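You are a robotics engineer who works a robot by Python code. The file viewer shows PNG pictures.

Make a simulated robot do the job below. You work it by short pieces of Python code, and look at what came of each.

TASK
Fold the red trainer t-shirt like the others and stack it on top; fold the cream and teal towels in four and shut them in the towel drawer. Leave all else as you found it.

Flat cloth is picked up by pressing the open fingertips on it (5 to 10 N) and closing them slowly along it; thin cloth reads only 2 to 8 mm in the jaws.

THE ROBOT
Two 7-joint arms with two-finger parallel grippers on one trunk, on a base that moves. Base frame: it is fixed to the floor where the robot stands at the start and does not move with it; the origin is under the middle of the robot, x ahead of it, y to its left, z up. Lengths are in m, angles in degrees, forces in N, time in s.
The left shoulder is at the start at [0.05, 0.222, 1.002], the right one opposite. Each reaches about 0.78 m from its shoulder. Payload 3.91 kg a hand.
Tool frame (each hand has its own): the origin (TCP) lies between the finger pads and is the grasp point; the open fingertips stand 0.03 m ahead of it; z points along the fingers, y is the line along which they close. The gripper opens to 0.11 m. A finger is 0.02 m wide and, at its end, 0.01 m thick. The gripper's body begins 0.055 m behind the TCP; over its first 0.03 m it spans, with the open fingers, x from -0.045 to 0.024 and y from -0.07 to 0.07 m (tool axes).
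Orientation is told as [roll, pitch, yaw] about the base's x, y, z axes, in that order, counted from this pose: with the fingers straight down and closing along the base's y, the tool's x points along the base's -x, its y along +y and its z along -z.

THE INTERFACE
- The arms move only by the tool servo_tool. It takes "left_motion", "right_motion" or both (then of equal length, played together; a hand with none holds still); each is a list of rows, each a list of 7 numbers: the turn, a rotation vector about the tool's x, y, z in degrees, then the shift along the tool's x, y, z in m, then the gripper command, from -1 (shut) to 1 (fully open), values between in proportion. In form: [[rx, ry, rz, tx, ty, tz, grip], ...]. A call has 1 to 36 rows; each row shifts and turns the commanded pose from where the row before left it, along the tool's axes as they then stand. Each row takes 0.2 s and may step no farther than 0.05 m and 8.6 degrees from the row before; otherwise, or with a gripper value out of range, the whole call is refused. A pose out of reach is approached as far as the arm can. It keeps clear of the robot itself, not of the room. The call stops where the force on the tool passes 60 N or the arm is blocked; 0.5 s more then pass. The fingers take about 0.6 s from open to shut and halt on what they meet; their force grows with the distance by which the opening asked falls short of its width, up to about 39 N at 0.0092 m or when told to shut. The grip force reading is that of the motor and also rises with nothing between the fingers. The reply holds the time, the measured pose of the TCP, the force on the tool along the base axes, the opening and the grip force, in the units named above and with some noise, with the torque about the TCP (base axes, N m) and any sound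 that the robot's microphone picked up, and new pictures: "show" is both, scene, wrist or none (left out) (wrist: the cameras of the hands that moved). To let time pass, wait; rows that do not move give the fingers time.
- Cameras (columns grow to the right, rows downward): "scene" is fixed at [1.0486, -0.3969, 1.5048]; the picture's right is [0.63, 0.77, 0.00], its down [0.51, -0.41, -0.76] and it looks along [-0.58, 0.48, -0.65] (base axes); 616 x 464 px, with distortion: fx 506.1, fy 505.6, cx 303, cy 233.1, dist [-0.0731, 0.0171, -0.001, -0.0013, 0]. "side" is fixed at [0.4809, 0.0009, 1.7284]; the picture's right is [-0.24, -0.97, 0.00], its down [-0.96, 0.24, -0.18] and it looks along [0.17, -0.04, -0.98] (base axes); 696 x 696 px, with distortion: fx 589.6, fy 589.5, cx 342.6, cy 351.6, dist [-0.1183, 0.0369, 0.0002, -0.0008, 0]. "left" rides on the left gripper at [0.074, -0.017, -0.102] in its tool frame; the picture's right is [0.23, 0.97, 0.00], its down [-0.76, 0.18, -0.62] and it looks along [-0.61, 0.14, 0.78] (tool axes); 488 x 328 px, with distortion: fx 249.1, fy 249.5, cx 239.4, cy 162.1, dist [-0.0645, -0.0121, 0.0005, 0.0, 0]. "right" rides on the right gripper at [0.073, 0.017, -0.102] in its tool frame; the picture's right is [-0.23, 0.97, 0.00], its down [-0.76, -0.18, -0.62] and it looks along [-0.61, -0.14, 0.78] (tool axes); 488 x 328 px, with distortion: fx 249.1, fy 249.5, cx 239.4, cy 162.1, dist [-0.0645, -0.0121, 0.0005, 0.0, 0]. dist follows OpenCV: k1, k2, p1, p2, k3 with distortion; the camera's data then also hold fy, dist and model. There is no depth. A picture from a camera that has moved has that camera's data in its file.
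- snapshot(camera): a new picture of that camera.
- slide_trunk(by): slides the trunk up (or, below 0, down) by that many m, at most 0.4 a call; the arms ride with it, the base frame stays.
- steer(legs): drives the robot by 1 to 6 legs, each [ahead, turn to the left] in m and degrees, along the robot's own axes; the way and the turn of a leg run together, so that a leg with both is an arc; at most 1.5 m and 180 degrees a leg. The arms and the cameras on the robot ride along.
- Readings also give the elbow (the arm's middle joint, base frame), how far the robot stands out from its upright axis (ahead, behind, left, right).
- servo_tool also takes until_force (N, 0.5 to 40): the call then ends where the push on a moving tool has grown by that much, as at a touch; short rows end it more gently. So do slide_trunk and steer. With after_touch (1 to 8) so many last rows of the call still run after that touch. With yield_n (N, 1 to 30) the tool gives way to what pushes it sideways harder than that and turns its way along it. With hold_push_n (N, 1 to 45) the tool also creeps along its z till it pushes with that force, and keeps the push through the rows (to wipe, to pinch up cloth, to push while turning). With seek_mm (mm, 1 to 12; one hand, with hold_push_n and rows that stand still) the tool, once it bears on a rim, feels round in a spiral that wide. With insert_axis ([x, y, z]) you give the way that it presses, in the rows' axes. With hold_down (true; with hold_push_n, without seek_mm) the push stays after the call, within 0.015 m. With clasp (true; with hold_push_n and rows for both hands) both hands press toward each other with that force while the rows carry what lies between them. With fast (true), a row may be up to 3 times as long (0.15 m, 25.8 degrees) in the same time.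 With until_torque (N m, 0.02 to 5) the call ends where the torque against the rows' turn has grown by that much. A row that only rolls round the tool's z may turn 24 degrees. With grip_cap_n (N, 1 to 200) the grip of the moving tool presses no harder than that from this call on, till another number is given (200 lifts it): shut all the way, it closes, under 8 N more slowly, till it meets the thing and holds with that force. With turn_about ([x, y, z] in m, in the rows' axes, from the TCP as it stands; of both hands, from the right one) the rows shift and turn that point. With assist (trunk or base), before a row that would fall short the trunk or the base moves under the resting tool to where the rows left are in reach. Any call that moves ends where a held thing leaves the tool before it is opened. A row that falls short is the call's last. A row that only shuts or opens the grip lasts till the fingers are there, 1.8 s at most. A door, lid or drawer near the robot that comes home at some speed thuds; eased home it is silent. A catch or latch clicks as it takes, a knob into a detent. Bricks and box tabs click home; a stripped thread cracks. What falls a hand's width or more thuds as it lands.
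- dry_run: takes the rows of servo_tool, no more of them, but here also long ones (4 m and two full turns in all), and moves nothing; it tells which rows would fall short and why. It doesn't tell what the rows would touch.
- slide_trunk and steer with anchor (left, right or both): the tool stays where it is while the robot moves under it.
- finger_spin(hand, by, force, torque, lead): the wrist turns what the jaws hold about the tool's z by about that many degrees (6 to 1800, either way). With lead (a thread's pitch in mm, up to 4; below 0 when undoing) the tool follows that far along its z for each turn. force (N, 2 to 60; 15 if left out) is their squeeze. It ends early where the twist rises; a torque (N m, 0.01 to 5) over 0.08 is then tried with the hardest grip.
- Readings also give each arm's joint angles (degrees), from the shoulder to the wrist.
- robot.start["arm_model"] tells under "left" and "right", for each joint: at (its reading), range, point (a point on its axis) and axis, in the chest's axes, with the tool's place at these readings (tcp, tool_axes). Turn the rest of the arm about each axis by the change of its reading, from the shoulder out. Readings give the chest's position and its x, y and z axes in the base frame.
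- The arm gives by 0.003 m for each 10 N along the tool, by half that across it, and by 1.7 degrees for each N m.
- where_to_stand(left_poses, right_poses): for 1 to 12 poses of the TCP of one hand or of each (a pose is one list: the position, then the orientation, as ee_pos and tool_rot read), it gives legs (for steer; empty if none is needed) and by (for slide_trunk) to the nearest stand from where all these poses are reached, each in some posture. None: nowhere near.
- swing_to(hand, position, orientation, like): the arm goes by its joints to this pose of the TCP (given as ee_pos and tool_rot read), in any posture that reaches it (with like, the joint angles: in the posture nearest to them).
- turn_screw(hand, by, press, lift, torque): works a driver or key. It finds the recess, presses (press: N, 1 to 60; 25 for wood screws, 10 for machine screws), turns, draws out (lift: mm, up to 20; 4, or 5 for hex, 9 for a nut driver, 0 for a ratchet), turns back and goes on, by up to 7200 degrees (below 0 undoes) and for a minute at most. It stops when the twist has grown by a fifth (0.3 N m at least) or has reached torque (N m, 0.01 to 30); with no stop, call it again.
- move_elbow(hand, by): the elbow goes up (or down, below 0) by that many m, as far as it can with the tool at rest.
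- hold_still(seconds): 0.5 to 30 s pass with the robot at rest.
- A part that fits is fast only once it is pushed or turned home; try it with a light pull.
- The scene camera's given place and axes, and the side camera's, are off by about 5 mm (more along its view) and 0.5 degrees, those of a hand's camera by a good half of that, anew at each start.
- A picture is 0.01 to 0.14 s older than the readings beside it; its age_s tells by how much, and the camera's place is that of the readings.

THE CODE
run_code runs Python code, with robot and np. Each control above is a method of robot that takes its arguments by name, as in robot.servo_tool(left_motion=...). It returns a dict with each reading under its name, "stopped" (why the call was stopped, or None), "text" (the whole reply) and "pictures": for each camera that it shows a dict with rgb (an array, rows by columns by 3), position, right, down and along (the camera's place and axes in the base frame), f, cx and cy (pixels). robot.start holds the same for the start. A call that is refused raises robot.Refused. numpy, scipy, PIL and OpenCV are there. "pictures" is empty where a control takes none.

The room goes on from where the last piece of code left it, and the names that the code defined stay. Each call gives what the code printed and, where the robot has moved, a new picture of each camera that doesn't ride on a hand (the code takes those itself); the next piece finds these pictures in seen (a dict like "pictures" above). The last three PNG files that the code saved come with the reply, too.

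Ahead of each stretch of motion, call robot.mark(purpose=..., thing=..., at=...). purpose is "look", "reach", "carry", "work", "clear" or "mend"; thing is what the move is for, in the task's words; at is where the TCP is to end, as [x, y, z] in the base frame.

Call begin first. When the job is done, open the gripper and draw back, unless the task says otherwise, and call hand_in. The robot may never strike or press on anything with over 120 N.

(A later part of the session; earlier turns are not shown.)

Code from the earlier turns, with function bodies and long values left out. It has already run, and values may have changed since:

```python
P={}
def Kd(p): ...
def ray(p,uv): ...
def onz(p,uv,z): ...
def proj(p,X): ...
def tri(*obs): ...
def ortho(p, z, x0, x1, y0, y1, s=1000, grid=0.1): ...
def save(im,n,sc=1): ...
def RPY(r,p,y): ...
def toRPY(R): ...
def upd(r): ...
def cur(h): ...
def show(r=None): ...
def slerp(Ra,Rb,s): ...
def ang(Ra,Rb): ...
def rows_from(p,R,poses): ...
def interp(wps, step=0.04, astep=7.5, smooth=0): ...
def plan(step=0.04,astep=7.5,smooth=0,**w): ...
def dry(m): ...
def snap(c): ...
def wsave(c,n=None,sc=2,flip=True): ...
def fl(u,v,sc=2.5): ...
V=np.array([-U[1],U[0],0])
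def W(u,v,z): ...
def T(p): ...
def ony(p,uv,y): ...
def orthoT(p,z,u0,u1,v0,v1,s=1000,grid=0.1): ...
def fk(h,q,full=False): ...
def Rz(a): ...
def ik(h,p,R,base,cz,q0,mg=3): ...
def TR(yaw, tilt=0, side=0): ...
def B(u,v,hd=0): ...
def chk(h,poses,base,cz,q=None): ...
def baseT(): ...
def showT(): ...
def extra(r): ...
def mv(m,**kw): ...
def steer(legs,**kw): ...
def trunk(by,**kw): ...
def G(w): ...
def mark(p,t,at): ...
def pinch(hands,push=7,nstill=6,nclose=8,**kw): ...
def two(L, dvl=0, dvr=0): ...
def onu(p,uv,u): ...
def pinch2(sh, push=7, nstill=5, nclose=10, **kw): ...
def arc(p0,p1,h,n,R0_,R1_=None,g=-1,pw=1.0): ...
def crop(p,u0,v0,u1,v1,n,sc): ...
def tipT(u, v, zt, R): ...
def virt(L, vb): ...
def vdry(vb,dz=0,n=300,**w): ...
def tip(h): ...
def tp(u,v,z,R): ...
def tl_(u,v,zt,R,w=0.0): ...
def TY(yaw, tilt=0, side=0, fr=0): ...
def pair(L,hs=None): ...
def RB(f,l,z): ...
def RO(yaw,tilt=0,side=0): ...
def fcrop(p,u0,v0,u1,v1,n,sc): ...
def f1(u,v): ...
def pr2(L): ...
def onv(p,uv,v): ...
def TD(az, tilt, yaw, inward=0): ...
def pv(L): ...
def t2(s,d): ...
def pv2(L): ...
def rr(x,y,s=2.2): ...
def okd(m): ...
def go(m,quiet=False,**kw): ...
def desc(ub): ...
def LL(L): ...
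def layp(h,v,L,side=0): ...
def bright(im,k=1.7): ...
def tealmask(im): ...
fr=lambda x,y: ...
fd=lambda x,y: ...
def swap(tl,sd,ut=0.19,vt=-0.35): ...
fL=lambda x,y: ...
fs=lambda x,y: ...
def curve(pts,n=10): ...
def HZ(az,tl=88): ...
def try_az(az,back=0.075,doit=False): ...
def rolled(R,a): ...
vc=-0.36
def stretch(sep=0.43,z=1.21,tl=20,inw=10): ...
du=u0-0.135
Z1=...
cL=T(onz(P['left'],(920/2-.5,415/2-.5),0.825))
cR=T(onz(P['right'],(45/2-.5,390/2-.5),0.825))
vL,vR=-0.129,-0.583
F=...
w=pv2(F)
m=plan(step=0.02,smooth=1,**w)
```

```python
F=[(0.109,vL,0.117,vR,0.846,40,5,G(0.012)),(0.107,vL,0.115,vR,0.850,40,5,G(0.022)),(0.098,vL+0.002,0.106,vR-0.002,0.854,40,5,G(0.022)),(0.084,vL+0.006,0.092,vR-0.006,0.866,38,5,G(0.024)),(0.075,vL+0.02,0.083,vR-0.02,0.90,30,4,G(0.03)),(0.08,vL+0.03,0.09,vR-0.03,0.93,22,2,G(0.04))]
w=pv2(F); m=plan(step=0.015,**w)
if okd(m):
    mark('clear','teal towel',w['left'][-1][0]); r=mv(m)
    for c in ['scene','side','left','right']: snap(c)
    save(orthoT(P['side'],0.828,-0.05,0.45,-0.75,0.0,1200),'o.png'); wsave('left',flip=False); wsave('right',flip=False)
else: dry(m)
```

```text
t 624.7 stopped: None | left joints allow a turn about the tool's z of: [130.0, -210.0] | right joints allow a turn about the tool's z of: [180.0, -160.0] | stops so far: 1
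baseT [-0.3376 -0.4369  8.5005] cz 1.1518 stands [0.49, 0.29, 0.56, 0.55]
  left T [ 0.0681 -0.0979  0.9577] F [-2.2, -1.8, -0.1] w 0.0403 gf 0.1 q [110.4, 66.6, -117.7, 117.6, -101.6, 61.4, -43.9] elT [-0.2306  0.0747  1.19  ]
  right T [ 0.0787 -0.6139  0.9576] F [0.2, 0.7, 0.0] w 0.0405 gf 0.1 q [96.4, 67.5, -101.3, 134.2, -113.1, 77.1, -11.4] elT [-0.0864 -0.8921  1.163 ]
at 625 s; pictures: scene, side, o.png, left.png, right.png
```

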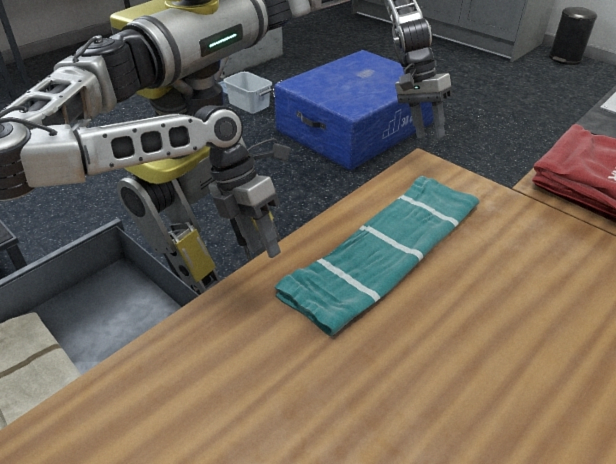

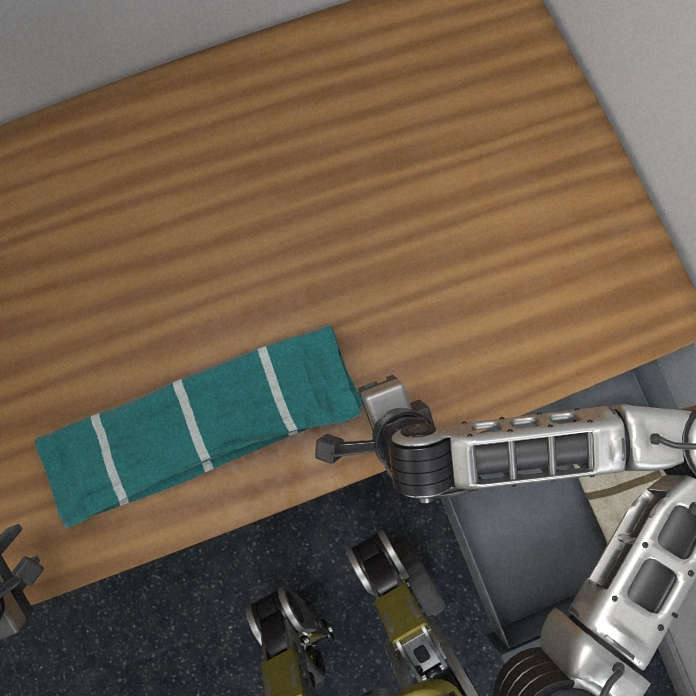

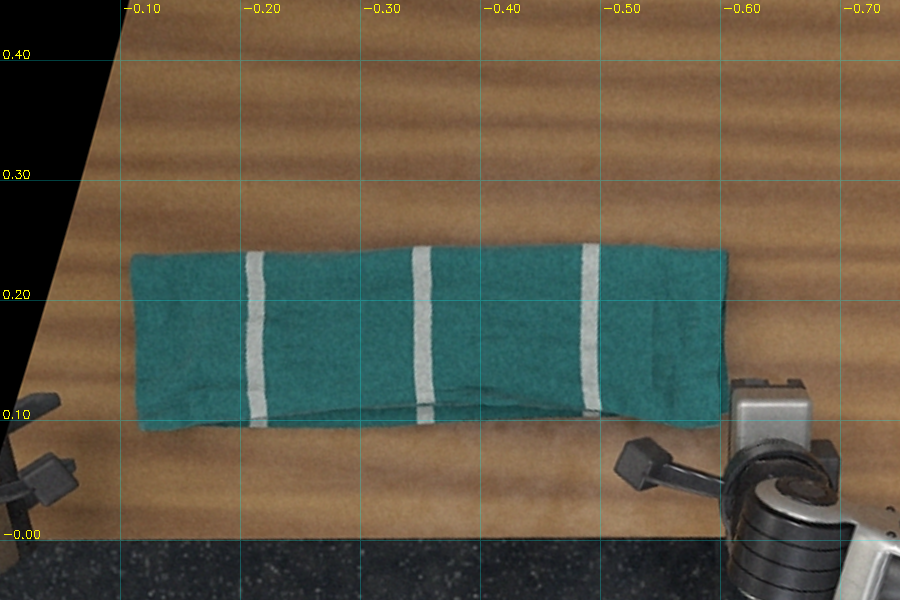

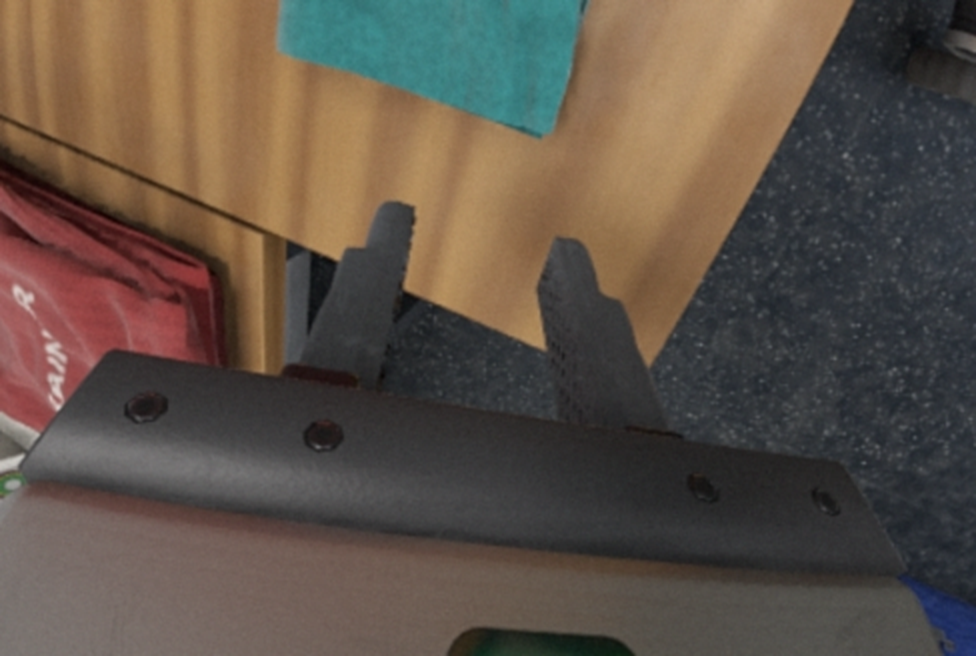

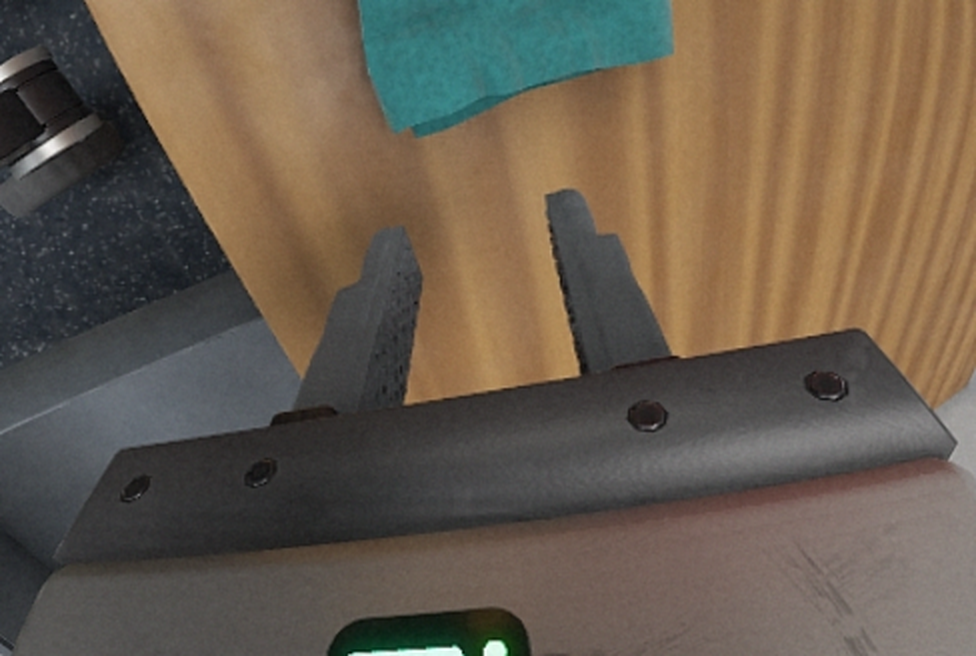

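```python
for c in ['scene','side']: snap(c)
crop(P['scene'],265,165,490,345,'sc.png',4.5); save(bright(np.ascontiguousarray(P['side']['rgb'][380:520,100:330])),'sd.png',4.5)
for n,q in [('R top near',(393,132)),('R bot near',(415,137)),('R far',(672,52)),('R mid top',(520,95))]: print(n,T(onz(P['right'],(q[0]/2-.5,q[1]/2-.5),0.828)))
for n,q in [('L near',(545,137)),('L far',(280,50))]: print(n,T(onz(P['left'],(q[0]/2-.5,q[1]/2-.5),0.828)))
```

```text
R top near [ 0.0906 -0.5948  0.828 ]
R bot near [ 0.0995 -0.6002  0.828 ]
R far [ 0.2424 -0.6014  0.828 ]
R mid top [ 0.1542 -0.598   0.828 ]
L near [ 0.0888 -0.1097  0.828 ]
L far [ 0.2367 -0.1072  0.828 ]
at 625 s; pictures: sc.png, sd.png
```

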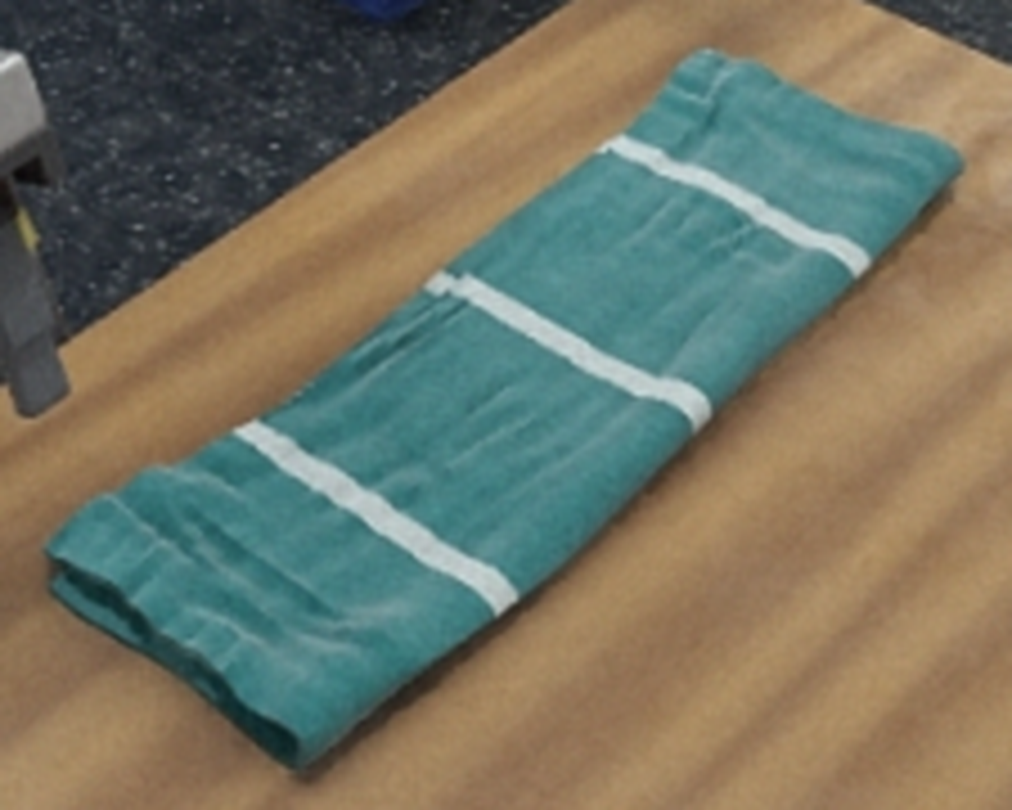

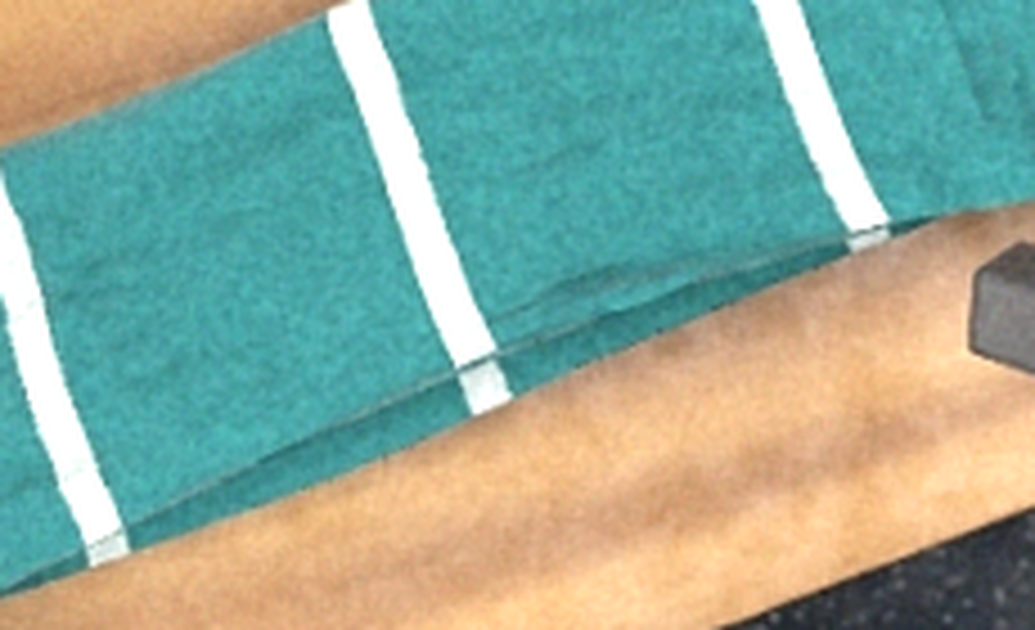

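```python
uc=0.168; ve=-0.600
def fold2(yaw):
    Rg=TR(yaw,6,4); vg=ve+0.011
    A=[(tp(0.14,-0.60,0.915,TR((yaw-90)/2,13,3)),TR((yaw-90)/2,13,3),G(0.046)),(tp(uc,vg,0.875,Rg),Rg,G(0.046)),(tp(uc,vg,0.832,Rg),Rg,G(0.046))]
    Bp=[(-0.575,0.87,12),(-0.59,0.95,15),(-0.61,1.03,8),(-0.615,1.07,0),(-0.57,1.03,-10),(-0.50,0.96,-22),(-0.45,0.90,-30),(-0.415,0.853,-35)]
    Bq=[(tp(uc,v,z,TR(yaw,6,s)),TR(yaw,6,s),-1) for v,z,s in Bp]
    return A,Bq
for yaw in (0,-180):
    A,Bq=fold2(yaw); print(yaw,robot.dry_run(**plan(step=0.1,astep=20,right=A+Bq))['text'][:400])
```

```text
0 every row is in reach
-180 every row is in reach
at 625 s; pictures: scene, side
```

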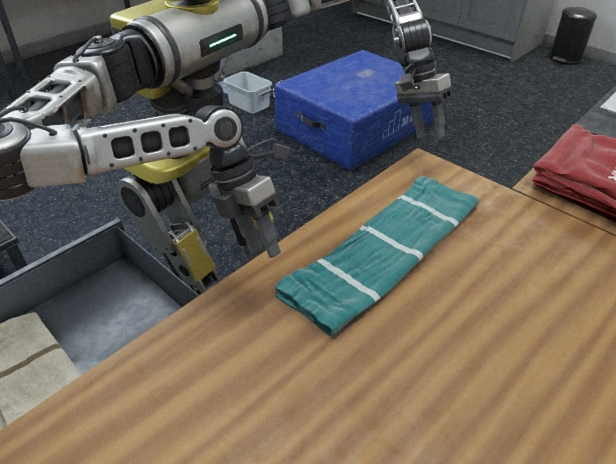

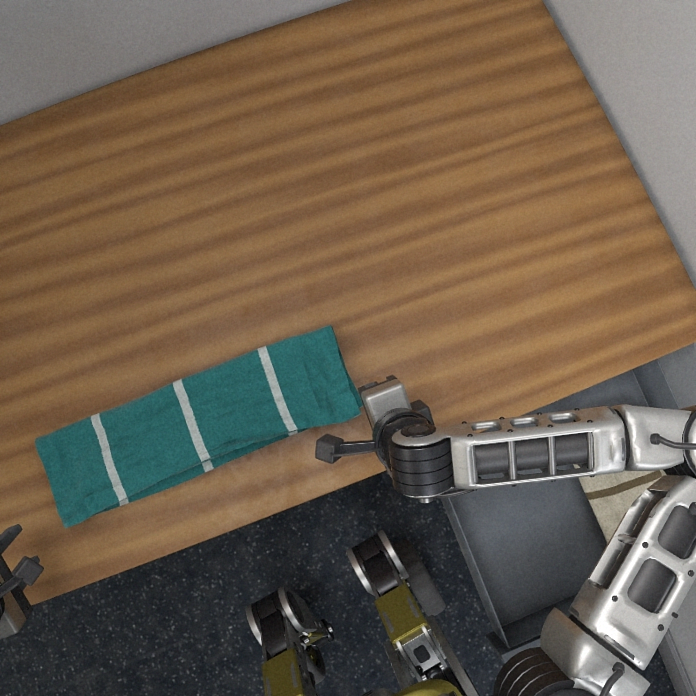

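```python
A,Bq=fold2(0); m=plan(step=0.02,smooth=1,right=A)
mark('reach','teal towel',A[-1][0]); r=mv(m)
snap('right'); wsave('right',flip=True)
```

```text
t 628.6 stopped: None | right joints allow a turn about the tool's z of: [290.0, -50.0] | stops so far: 1
baseT [-0.3376 -0.4369  8.5005] cz 1.152 stands [0.52, 0.29, 0.56, 0.5]
  left T [ 0.0685 -0.0985  0.9581] F [-2.4, -0.5, -0.3] w 0.0403 gf 0.0 q [110.4, 66.5, -117.6, 117.7, -101.7, 61.4, -43.8] elT [-0.2306  0.0747  1.19  ]
  right T [ 0.1657 -0.5916  0.8611] F [-0.2, 0.7, 1.0] w 0.0464 gf 0.0 q [88.5, 48.5, -107.3, 97.2, -96.4, 65.7, -120.5] elT [-0.0156 -0.8242  1.14  ]
at 629 s; pictures: scene, side, right.png
```

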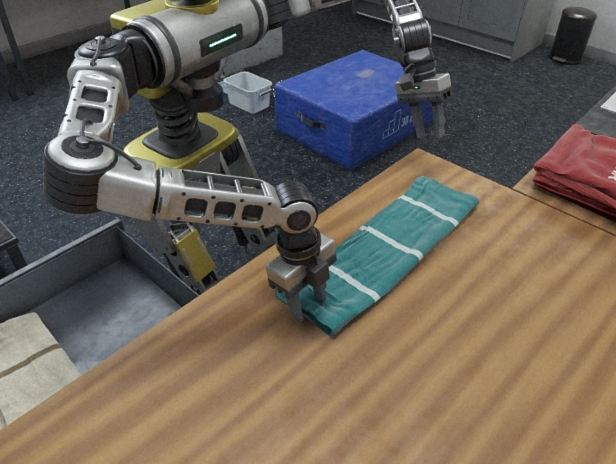

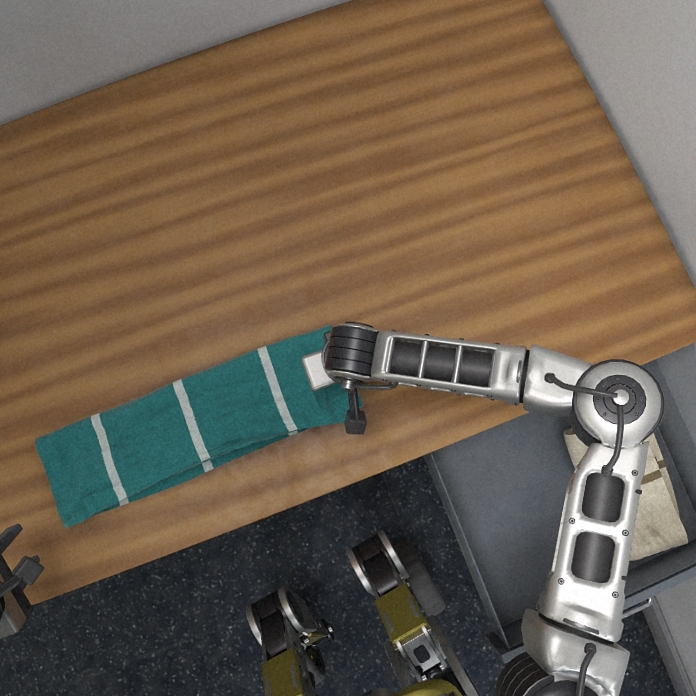

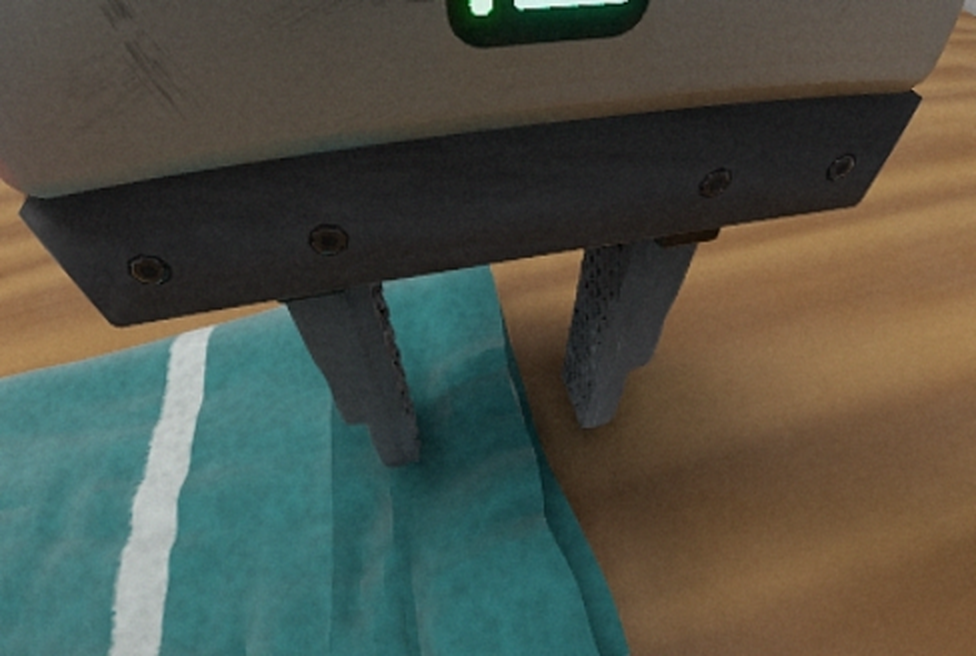

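```python
mark('work','teal towel',cur('right')[0]+0.019*V)
r=pinch2({'right':0.019*V},push=7)
snap('right'); wsave('right',flip=True); print(T(tip('right')))
```

```text
t 632.1 stopped: None | right joints allow a turn about the tool's z of: [290.0, -50.0] | stops so far: 1
baseT [-0.3376 -0.4369  8.4005] cz 1.152 stands [0.52, 0.29, 0.56, 0.49]
  left T [ 0.0682 -0.0985  0.9582] F [-2.4, -0.1, 0.2] w 0.0403 gf 0.1 q [110.4, 66.5, -117.6, 117.7, -101.7, 61.4, -43.7] elT [-0.2306  0.0747  1.19  ]
  right T [ 0.1676 -0.5726  0.8554] F [-1.5, -3.3, 8.9] w 0.0074 gf 11.6 q [87.4, 45.3, -106.9, 95.8, -97.3, 65.4, -118.6] elT [-0.0058 -0.8103  1.136 ]
[ 0.1707 -0.5706  0.8256]
at 632 s; pictures: scene, side, right.png
```

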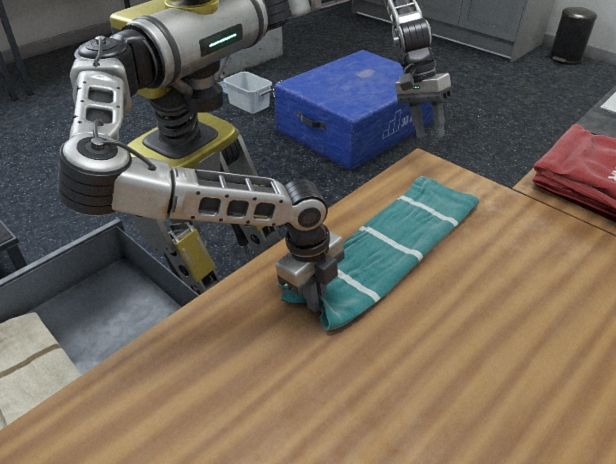

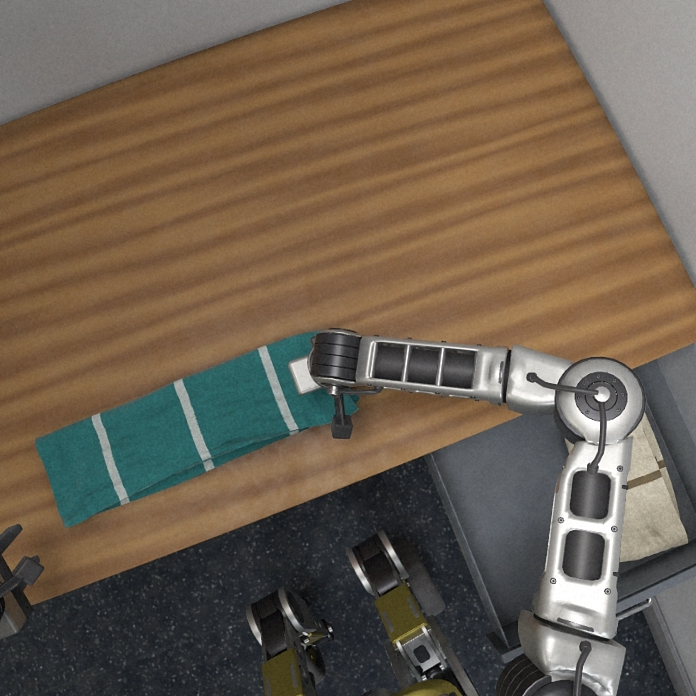

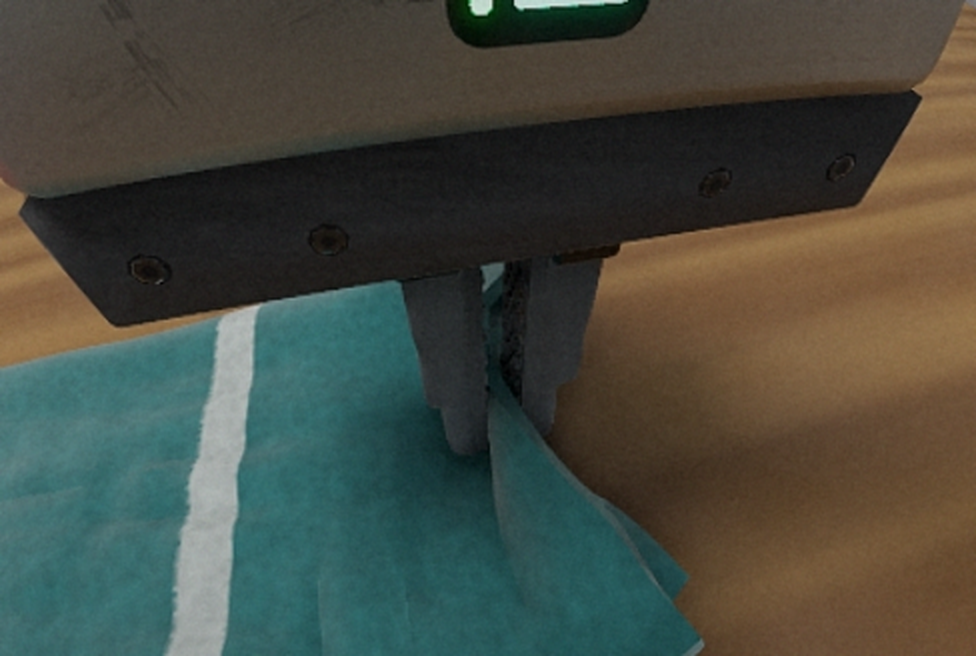

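```python
uc=0.169
def fp(L,yaw=0,g=-1): return [(tp(x[0],x[1],x[2],TR(yaw,6,x[3])),TR(yaw,6,x[3]),x[4] if len(x)>4 else g) for x in L]
r=mv({'right_motion':[[0,0,0,0,0,0,-1]]*3})
L=fp([(uc,-0.568,0.85,8),(uc,-0.568,0.885,12)])
m=plan(step=0.015,right=L); mark('work','teal towel',L[-1][0]); r=mv(m)
for c in ['right','scene']: snap(c)
wsave('right',flip=True); crop(P['scene'],250,220,420,360,'sc.png',5.5)
```

```text
t 632.8 stopped: None | right joints allow a turn about the tool's z of: [290.0, -50.0] | stops so far: 1
baseT [-0.3376 -0.4369  8.5005] cz 1.152 stands [0.52, 0.29, 0.56, 0.49]
  left T [ 0.0681 -0.0985  0.9582] F [-2.4, -0.1, 0.1] w 0.0403 gf 0.1 q [110.4, 66.5, -117.6, 117.7, -101.7, 61.4, -43.7] elT [-0.2306  0.0747  1.19  ]
  right T [ 0.1676 -0.5725  0.8555] F [-1.1, -3.6, 8.5] w 0.0074 gf 10.8 q [87.4, 45.3, -106.9, 95.8, -97.4, 65.3, -118.6] elT [-0.0058 -0.8103  1.136 ]
t 634.2 stopped: None | right joints allow a turn about the tool's z of: [290.0, -50.0] | stops so far: 1
baseT [-0.3376 -0.4369  8.5005] cz 1.1519 stands [0.51, 0.29, 0.56, 0.51]
  left T [ 0.0685 -0.0983  0.958 ] F [-1.3, -1.7, -0.5] w 0.0403 gf 0.1 q [110.4, 66.5, -117.6, 117.7, -101.7, 61.4, -43.8] elT [-0.2306  0.0747  1.19  ]
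  right T [ 0.1643 -0.5734  0.911 ] F [-0.2, -0.3, -0.9] w 0.0072 gf 10.2 q [90.8, 52.1, -101.5, 100.6, -90.2, 66.0, -122.7] elT [-0.0263 -0.838   1.151 ]
at 634 s; pictures: scene, side, right.png, sc.png
```

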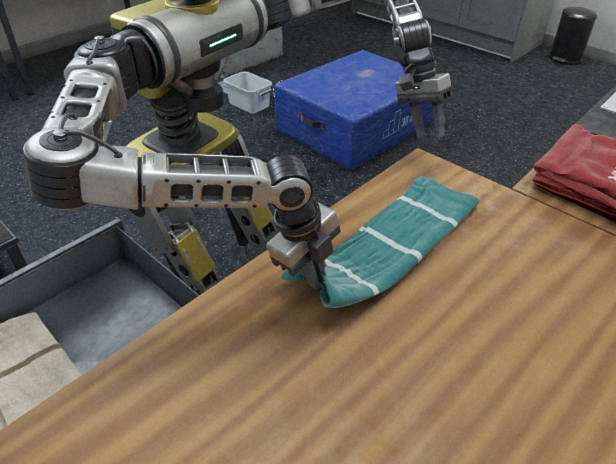

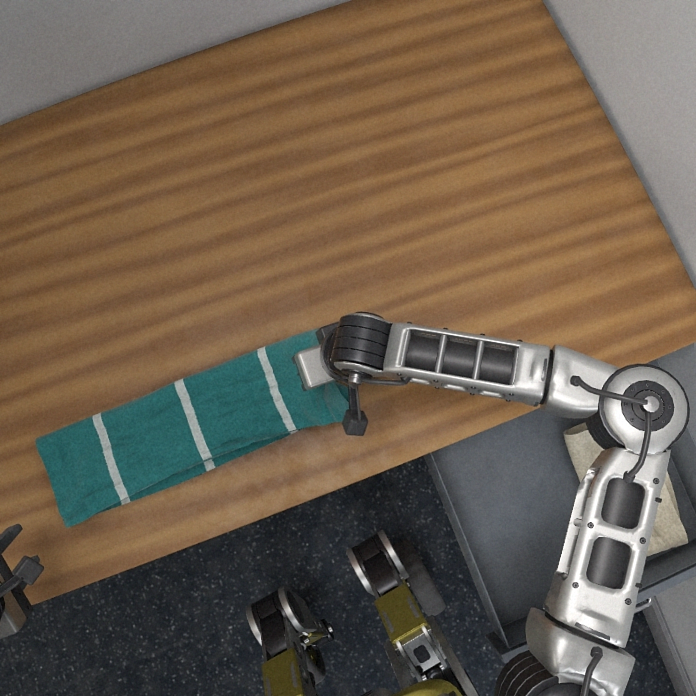

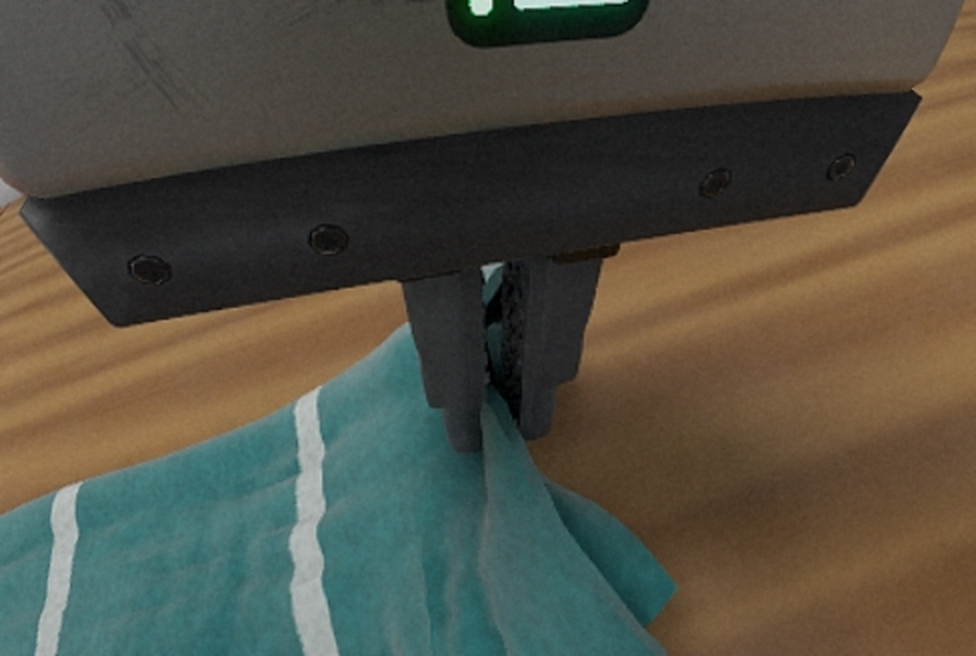

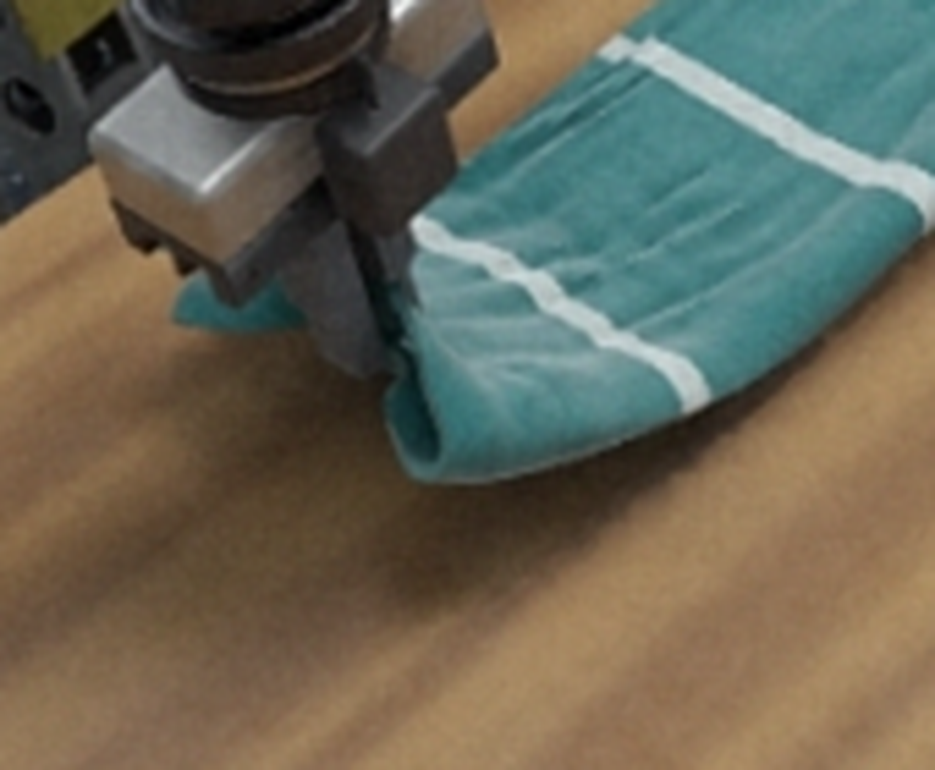

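```python
L=fp([(uc,-0.575,0.93,14),(uc,-0.595,1.0,10),(uc,-0.612,1.05,4),(uc,-0.617,1.07,0)])
m=plan(step=0.018,smooth=1,right=L); mark('work','teal towel',L[-1][0]); r=mv(m,grip_cap_n=200)
for c in ['right','scene','side','left']: snap(c)
wsave('right',flip=True); crop(P['scene'],230,130,470,360,'sc.png',4); save(orthoT(P['side'],0.828,-0.05,0.45,-0.75,0.0,1200),'o.png')
```

```text
t 638.0 stopped: None | right joints allow a turn about the tool's z of: [300.0, -40.0] | stops so far: 1
baseT [-0.3376 -0.4369  8.5005] cz 1.1516 stands [0.51, 0.29, 0.56, 0.5]
  left T [ 0.0686 -0.0985  0.9579] F [-2.3, -2.6, 0.5] w 0.0403 gf 0.0 q [110.4, 66.5, -117.6, 117.7, -101.7, 61.5, -43.8] elT [-0.2306  0.0747  1.19  ]
  right T [ 0.1665 -0.6172  1.0988] F [-0.3, 0.8, -0.2] w 0.0072 gf 10.2 q [112.2, 50.3, -94.8, 94.9, -79.6, 97.5, -126.9] elT [-0.0348 -0.833   1.228 ]
at 638 s; pictures: scene, side, right.png, sc.png, o.png
```

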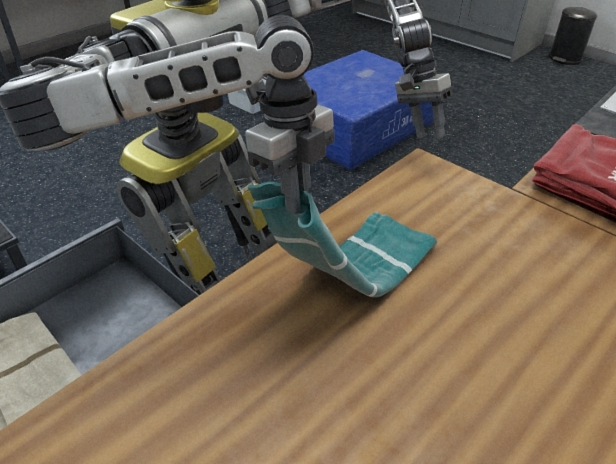

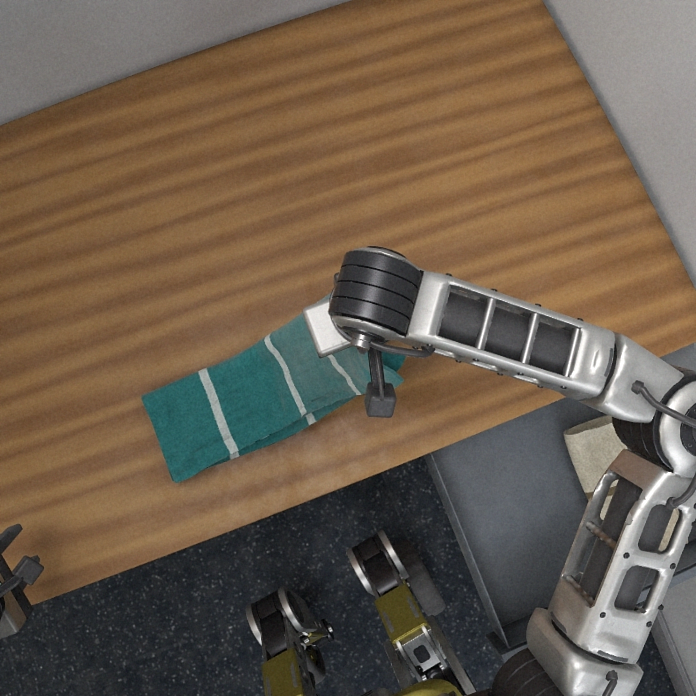

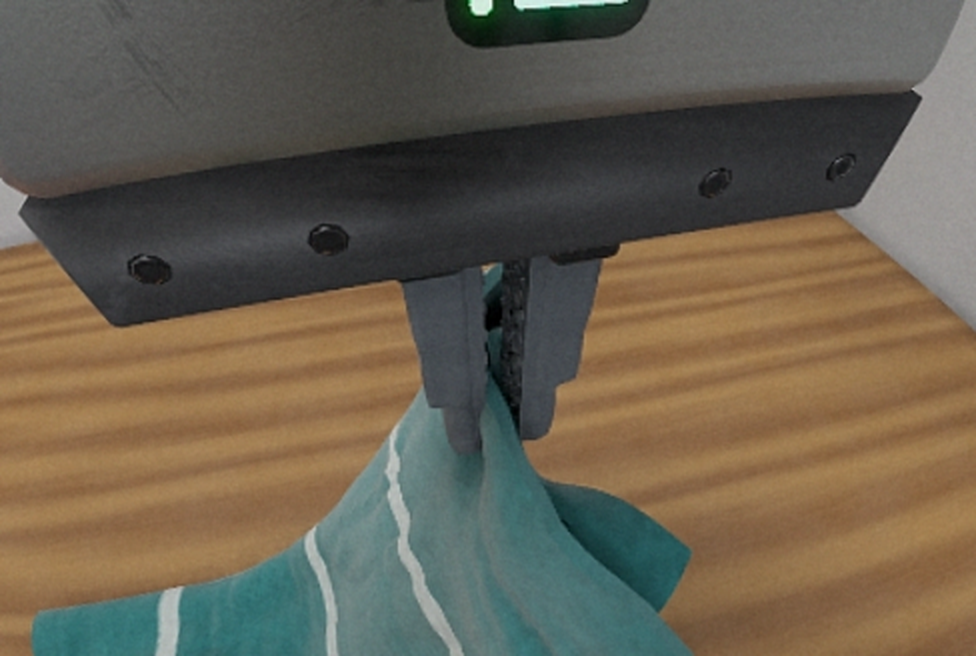

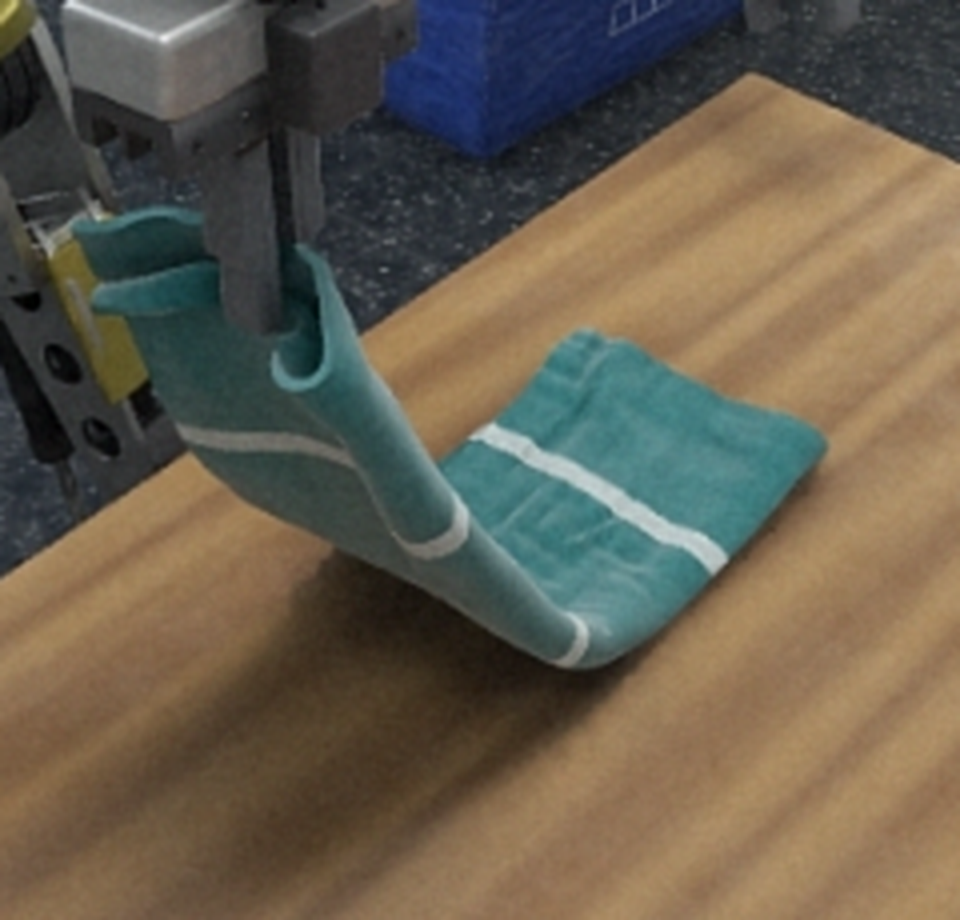

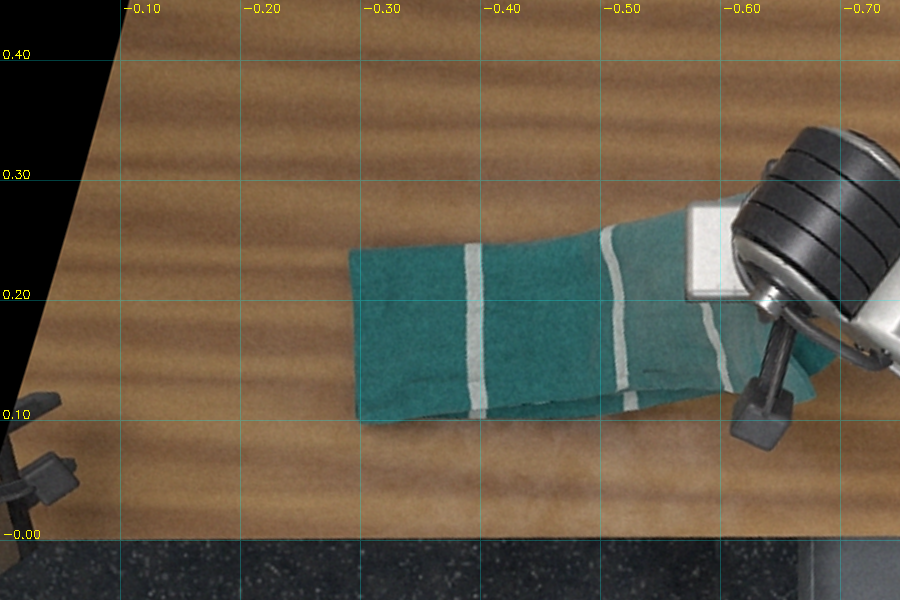

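```python
def over(vB,lean=-35,yaw=0,pre=None):
    ve=vB-0.027; v0=T(tip('right'))[1] if pre is None else pre
    pts=[(0.22,1.045,0.2),(0.5,0.99,0.5),(0.75,0.925,0.78),(0.92,0.875,0.95),(1,0.853,1)]
    L=[] if pre is None else fp([(uc,pre,1.07,0)])
    for s,z,k in pts:
        R=TR(yaw*k,6,lean*k); L.append((tp(0.167,v0+(ve-v0)*s,z,R),R,-1))
    return L
for vB,lean,yaw,pre in [(-0.29,-35,0,None),(-0.29,-28,0,None),(-0.29,-20,0,None),(-0.32,-35,0,-0.647),(-0.35,-35,0,-0.677)]:
    print(vB,lean,robot.dry_run(**plan(step=0.05,astep=10,right=over(vB,lean,yaw,pre)))['text'][:260])
```

```text
-0.29 -35 right hand would fall short: row 10, 11 (row 10: joint 2 at its end (1 is at the shoulder); short by 0.017 m and 1.0 degrees; no clear posture reaches the last pose from here; it does with the base 0.1 m ahead and 0.0 to the left and the trunk moved by -0.15; 
-0.29 -28 right hand would fall short: row 11 (row 11: joint 2 at its end (1 is at the shoulder); short by 0.027 m and 1.0 degrees; no clear posture reaches the last pose from here; it does with the base 0.1 m ahead and 0.0 to the left; it does with the tool turned by [
-0.29 -20 every row is in reach
-0.32 -35 right hand would fall short: row 12 (row 12: joint 2 at its end (1 is at the shoulder); short by 0.021 m and 1.0 degrees; no clear posture reaches the last pose from here; it does with the base 0.1 m ahead and 0.0 to the left; it does with the tool turned by [
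-0.35 -35 every row is in reach
at 638 s; pictures: scene, side
```

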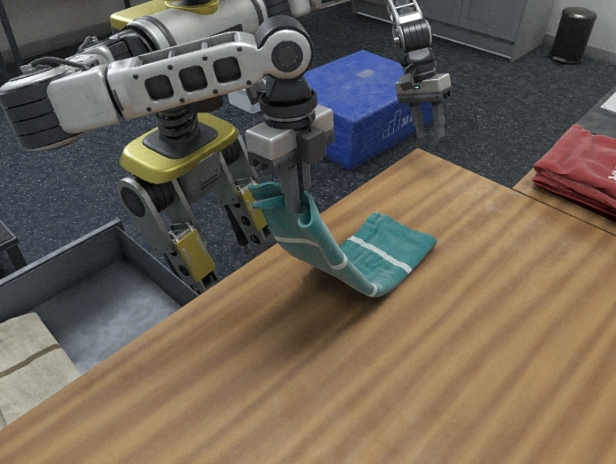

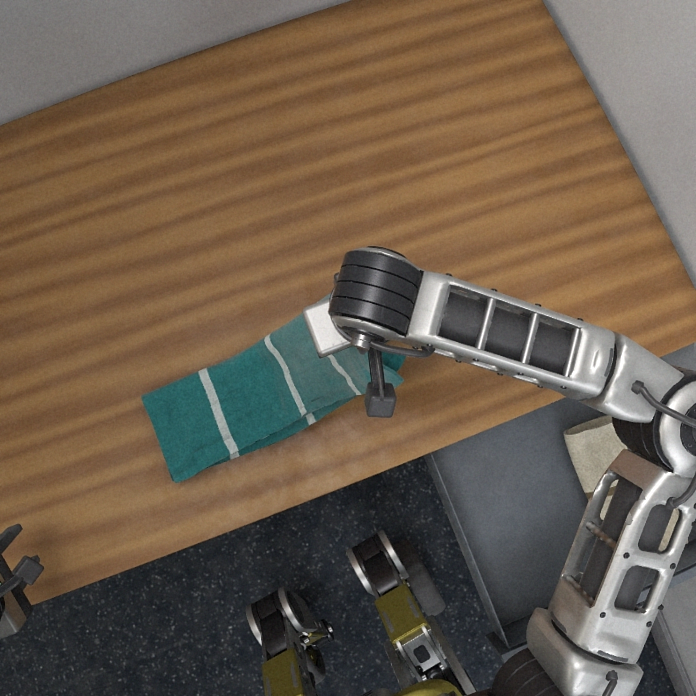

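```python
L=fp([(uc,-0.692,1.07,0)]); mark('work','teal towel',L[-1][0]); r=mv(plan(step=0.015,right=L))
snap('side'); o=orthoT(P['side'],0.828,0.0,0.35,-0.6,-0.2,1000,grid=0)
M=tealmask(o); rows=range(130,230,10); vs=[-0.2-np.nonzero(M[i])[0].min()/1000 for i in rows]; print(np.round(vs,3))
cols=np.nonzero(M[180])[0].min()+20; rr=np.nonzero(M[:,cols])[0]; print('u',0.35-rr.min()/1000,0.35-rr.max()/1000)
vB=float(np.median(vs))+0.003
L=over(vB)[:-1]; m=plan(step=0.02,smooth=1,right=L)
if okd(plan(step=0.05,astep=10,right=over(vB))):
    mark('work','teal towel',L[-1][0]); r=mv(m)
    for c in ['right','scene','side']: snap(c)
    wsave('right',flip=True); crop(P['scene'],230,170,450,380,'sc.png',4); save(orthoT(P['side'],0.83,-0.05,0.45,-0.85,-0.1,1200),'o.png')
else: dry(plan(step=0.05,astep=10,right=over(vB)))
```

```text
t 639.6 stopped: None | right joints allow a turn about the tool's z of: [310.0, -30.0] | stops so far: 1
baseT [-0.3376 -0.4369  8.5005] cz 1.151 stands [0.5, 0.29, 0.56, 0.53]
  left T [ 0.0685 -0.0984  0.9575] F [-2.0, -3.4, 0.6] w 0.0403 gf 0.2 q [110.5, 66.5, -117.6, 117.7, -101.6, 61.5, -43.8] elT [-0.2306  0.0747  1.189 ]
  right T [ 0.1659 -0.6921  1.099 ] F [-0.6, 1.0, 0.2] w 0.0072 gf 9.4 q [114.8, 60.1, -97.3, 94.6, -80.6, 98.8, -137.2] elT [-0.0697 -0.871   1.218 ]
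[-0.371 -0.372 -0.373 -0.373 -0.373 -0.373 -0.373 -0.373 -0.373 -0.374]
u 0.245 0.10099999999999998
t 644.4 stopped: None | right joints allow a turn about the tool's z of: [280.0, -60.0] | stops so far: 1
baseT [-0.3376 -0.4369  8.4005] cz 1.151 stands [0.54, 0.29, 0.56, 0.29]
  left T [ 0.0686 -0.0987  0.9581] F [0.6, -1.0, -2.5] w 0.0403 gf 0.1 q [110.5, 66.5, -117.6, 117.7, -101.6, 61.5, -43.8] elT [-0.2306  0.0747  1.19  ]
  right T [ 0.1633 -0.4046  0.9013] F [-0.7, 1.0, 0.5] w 0.007 gf 10.2 q [90.1, -6.4, -111.6, 56.7, -94.9, 100.9, -111.0] elT [ 0.0278 -0.5535  1.144 ]
at 645 s; pictures: scene, side, right.png, sc.png, o.png
```

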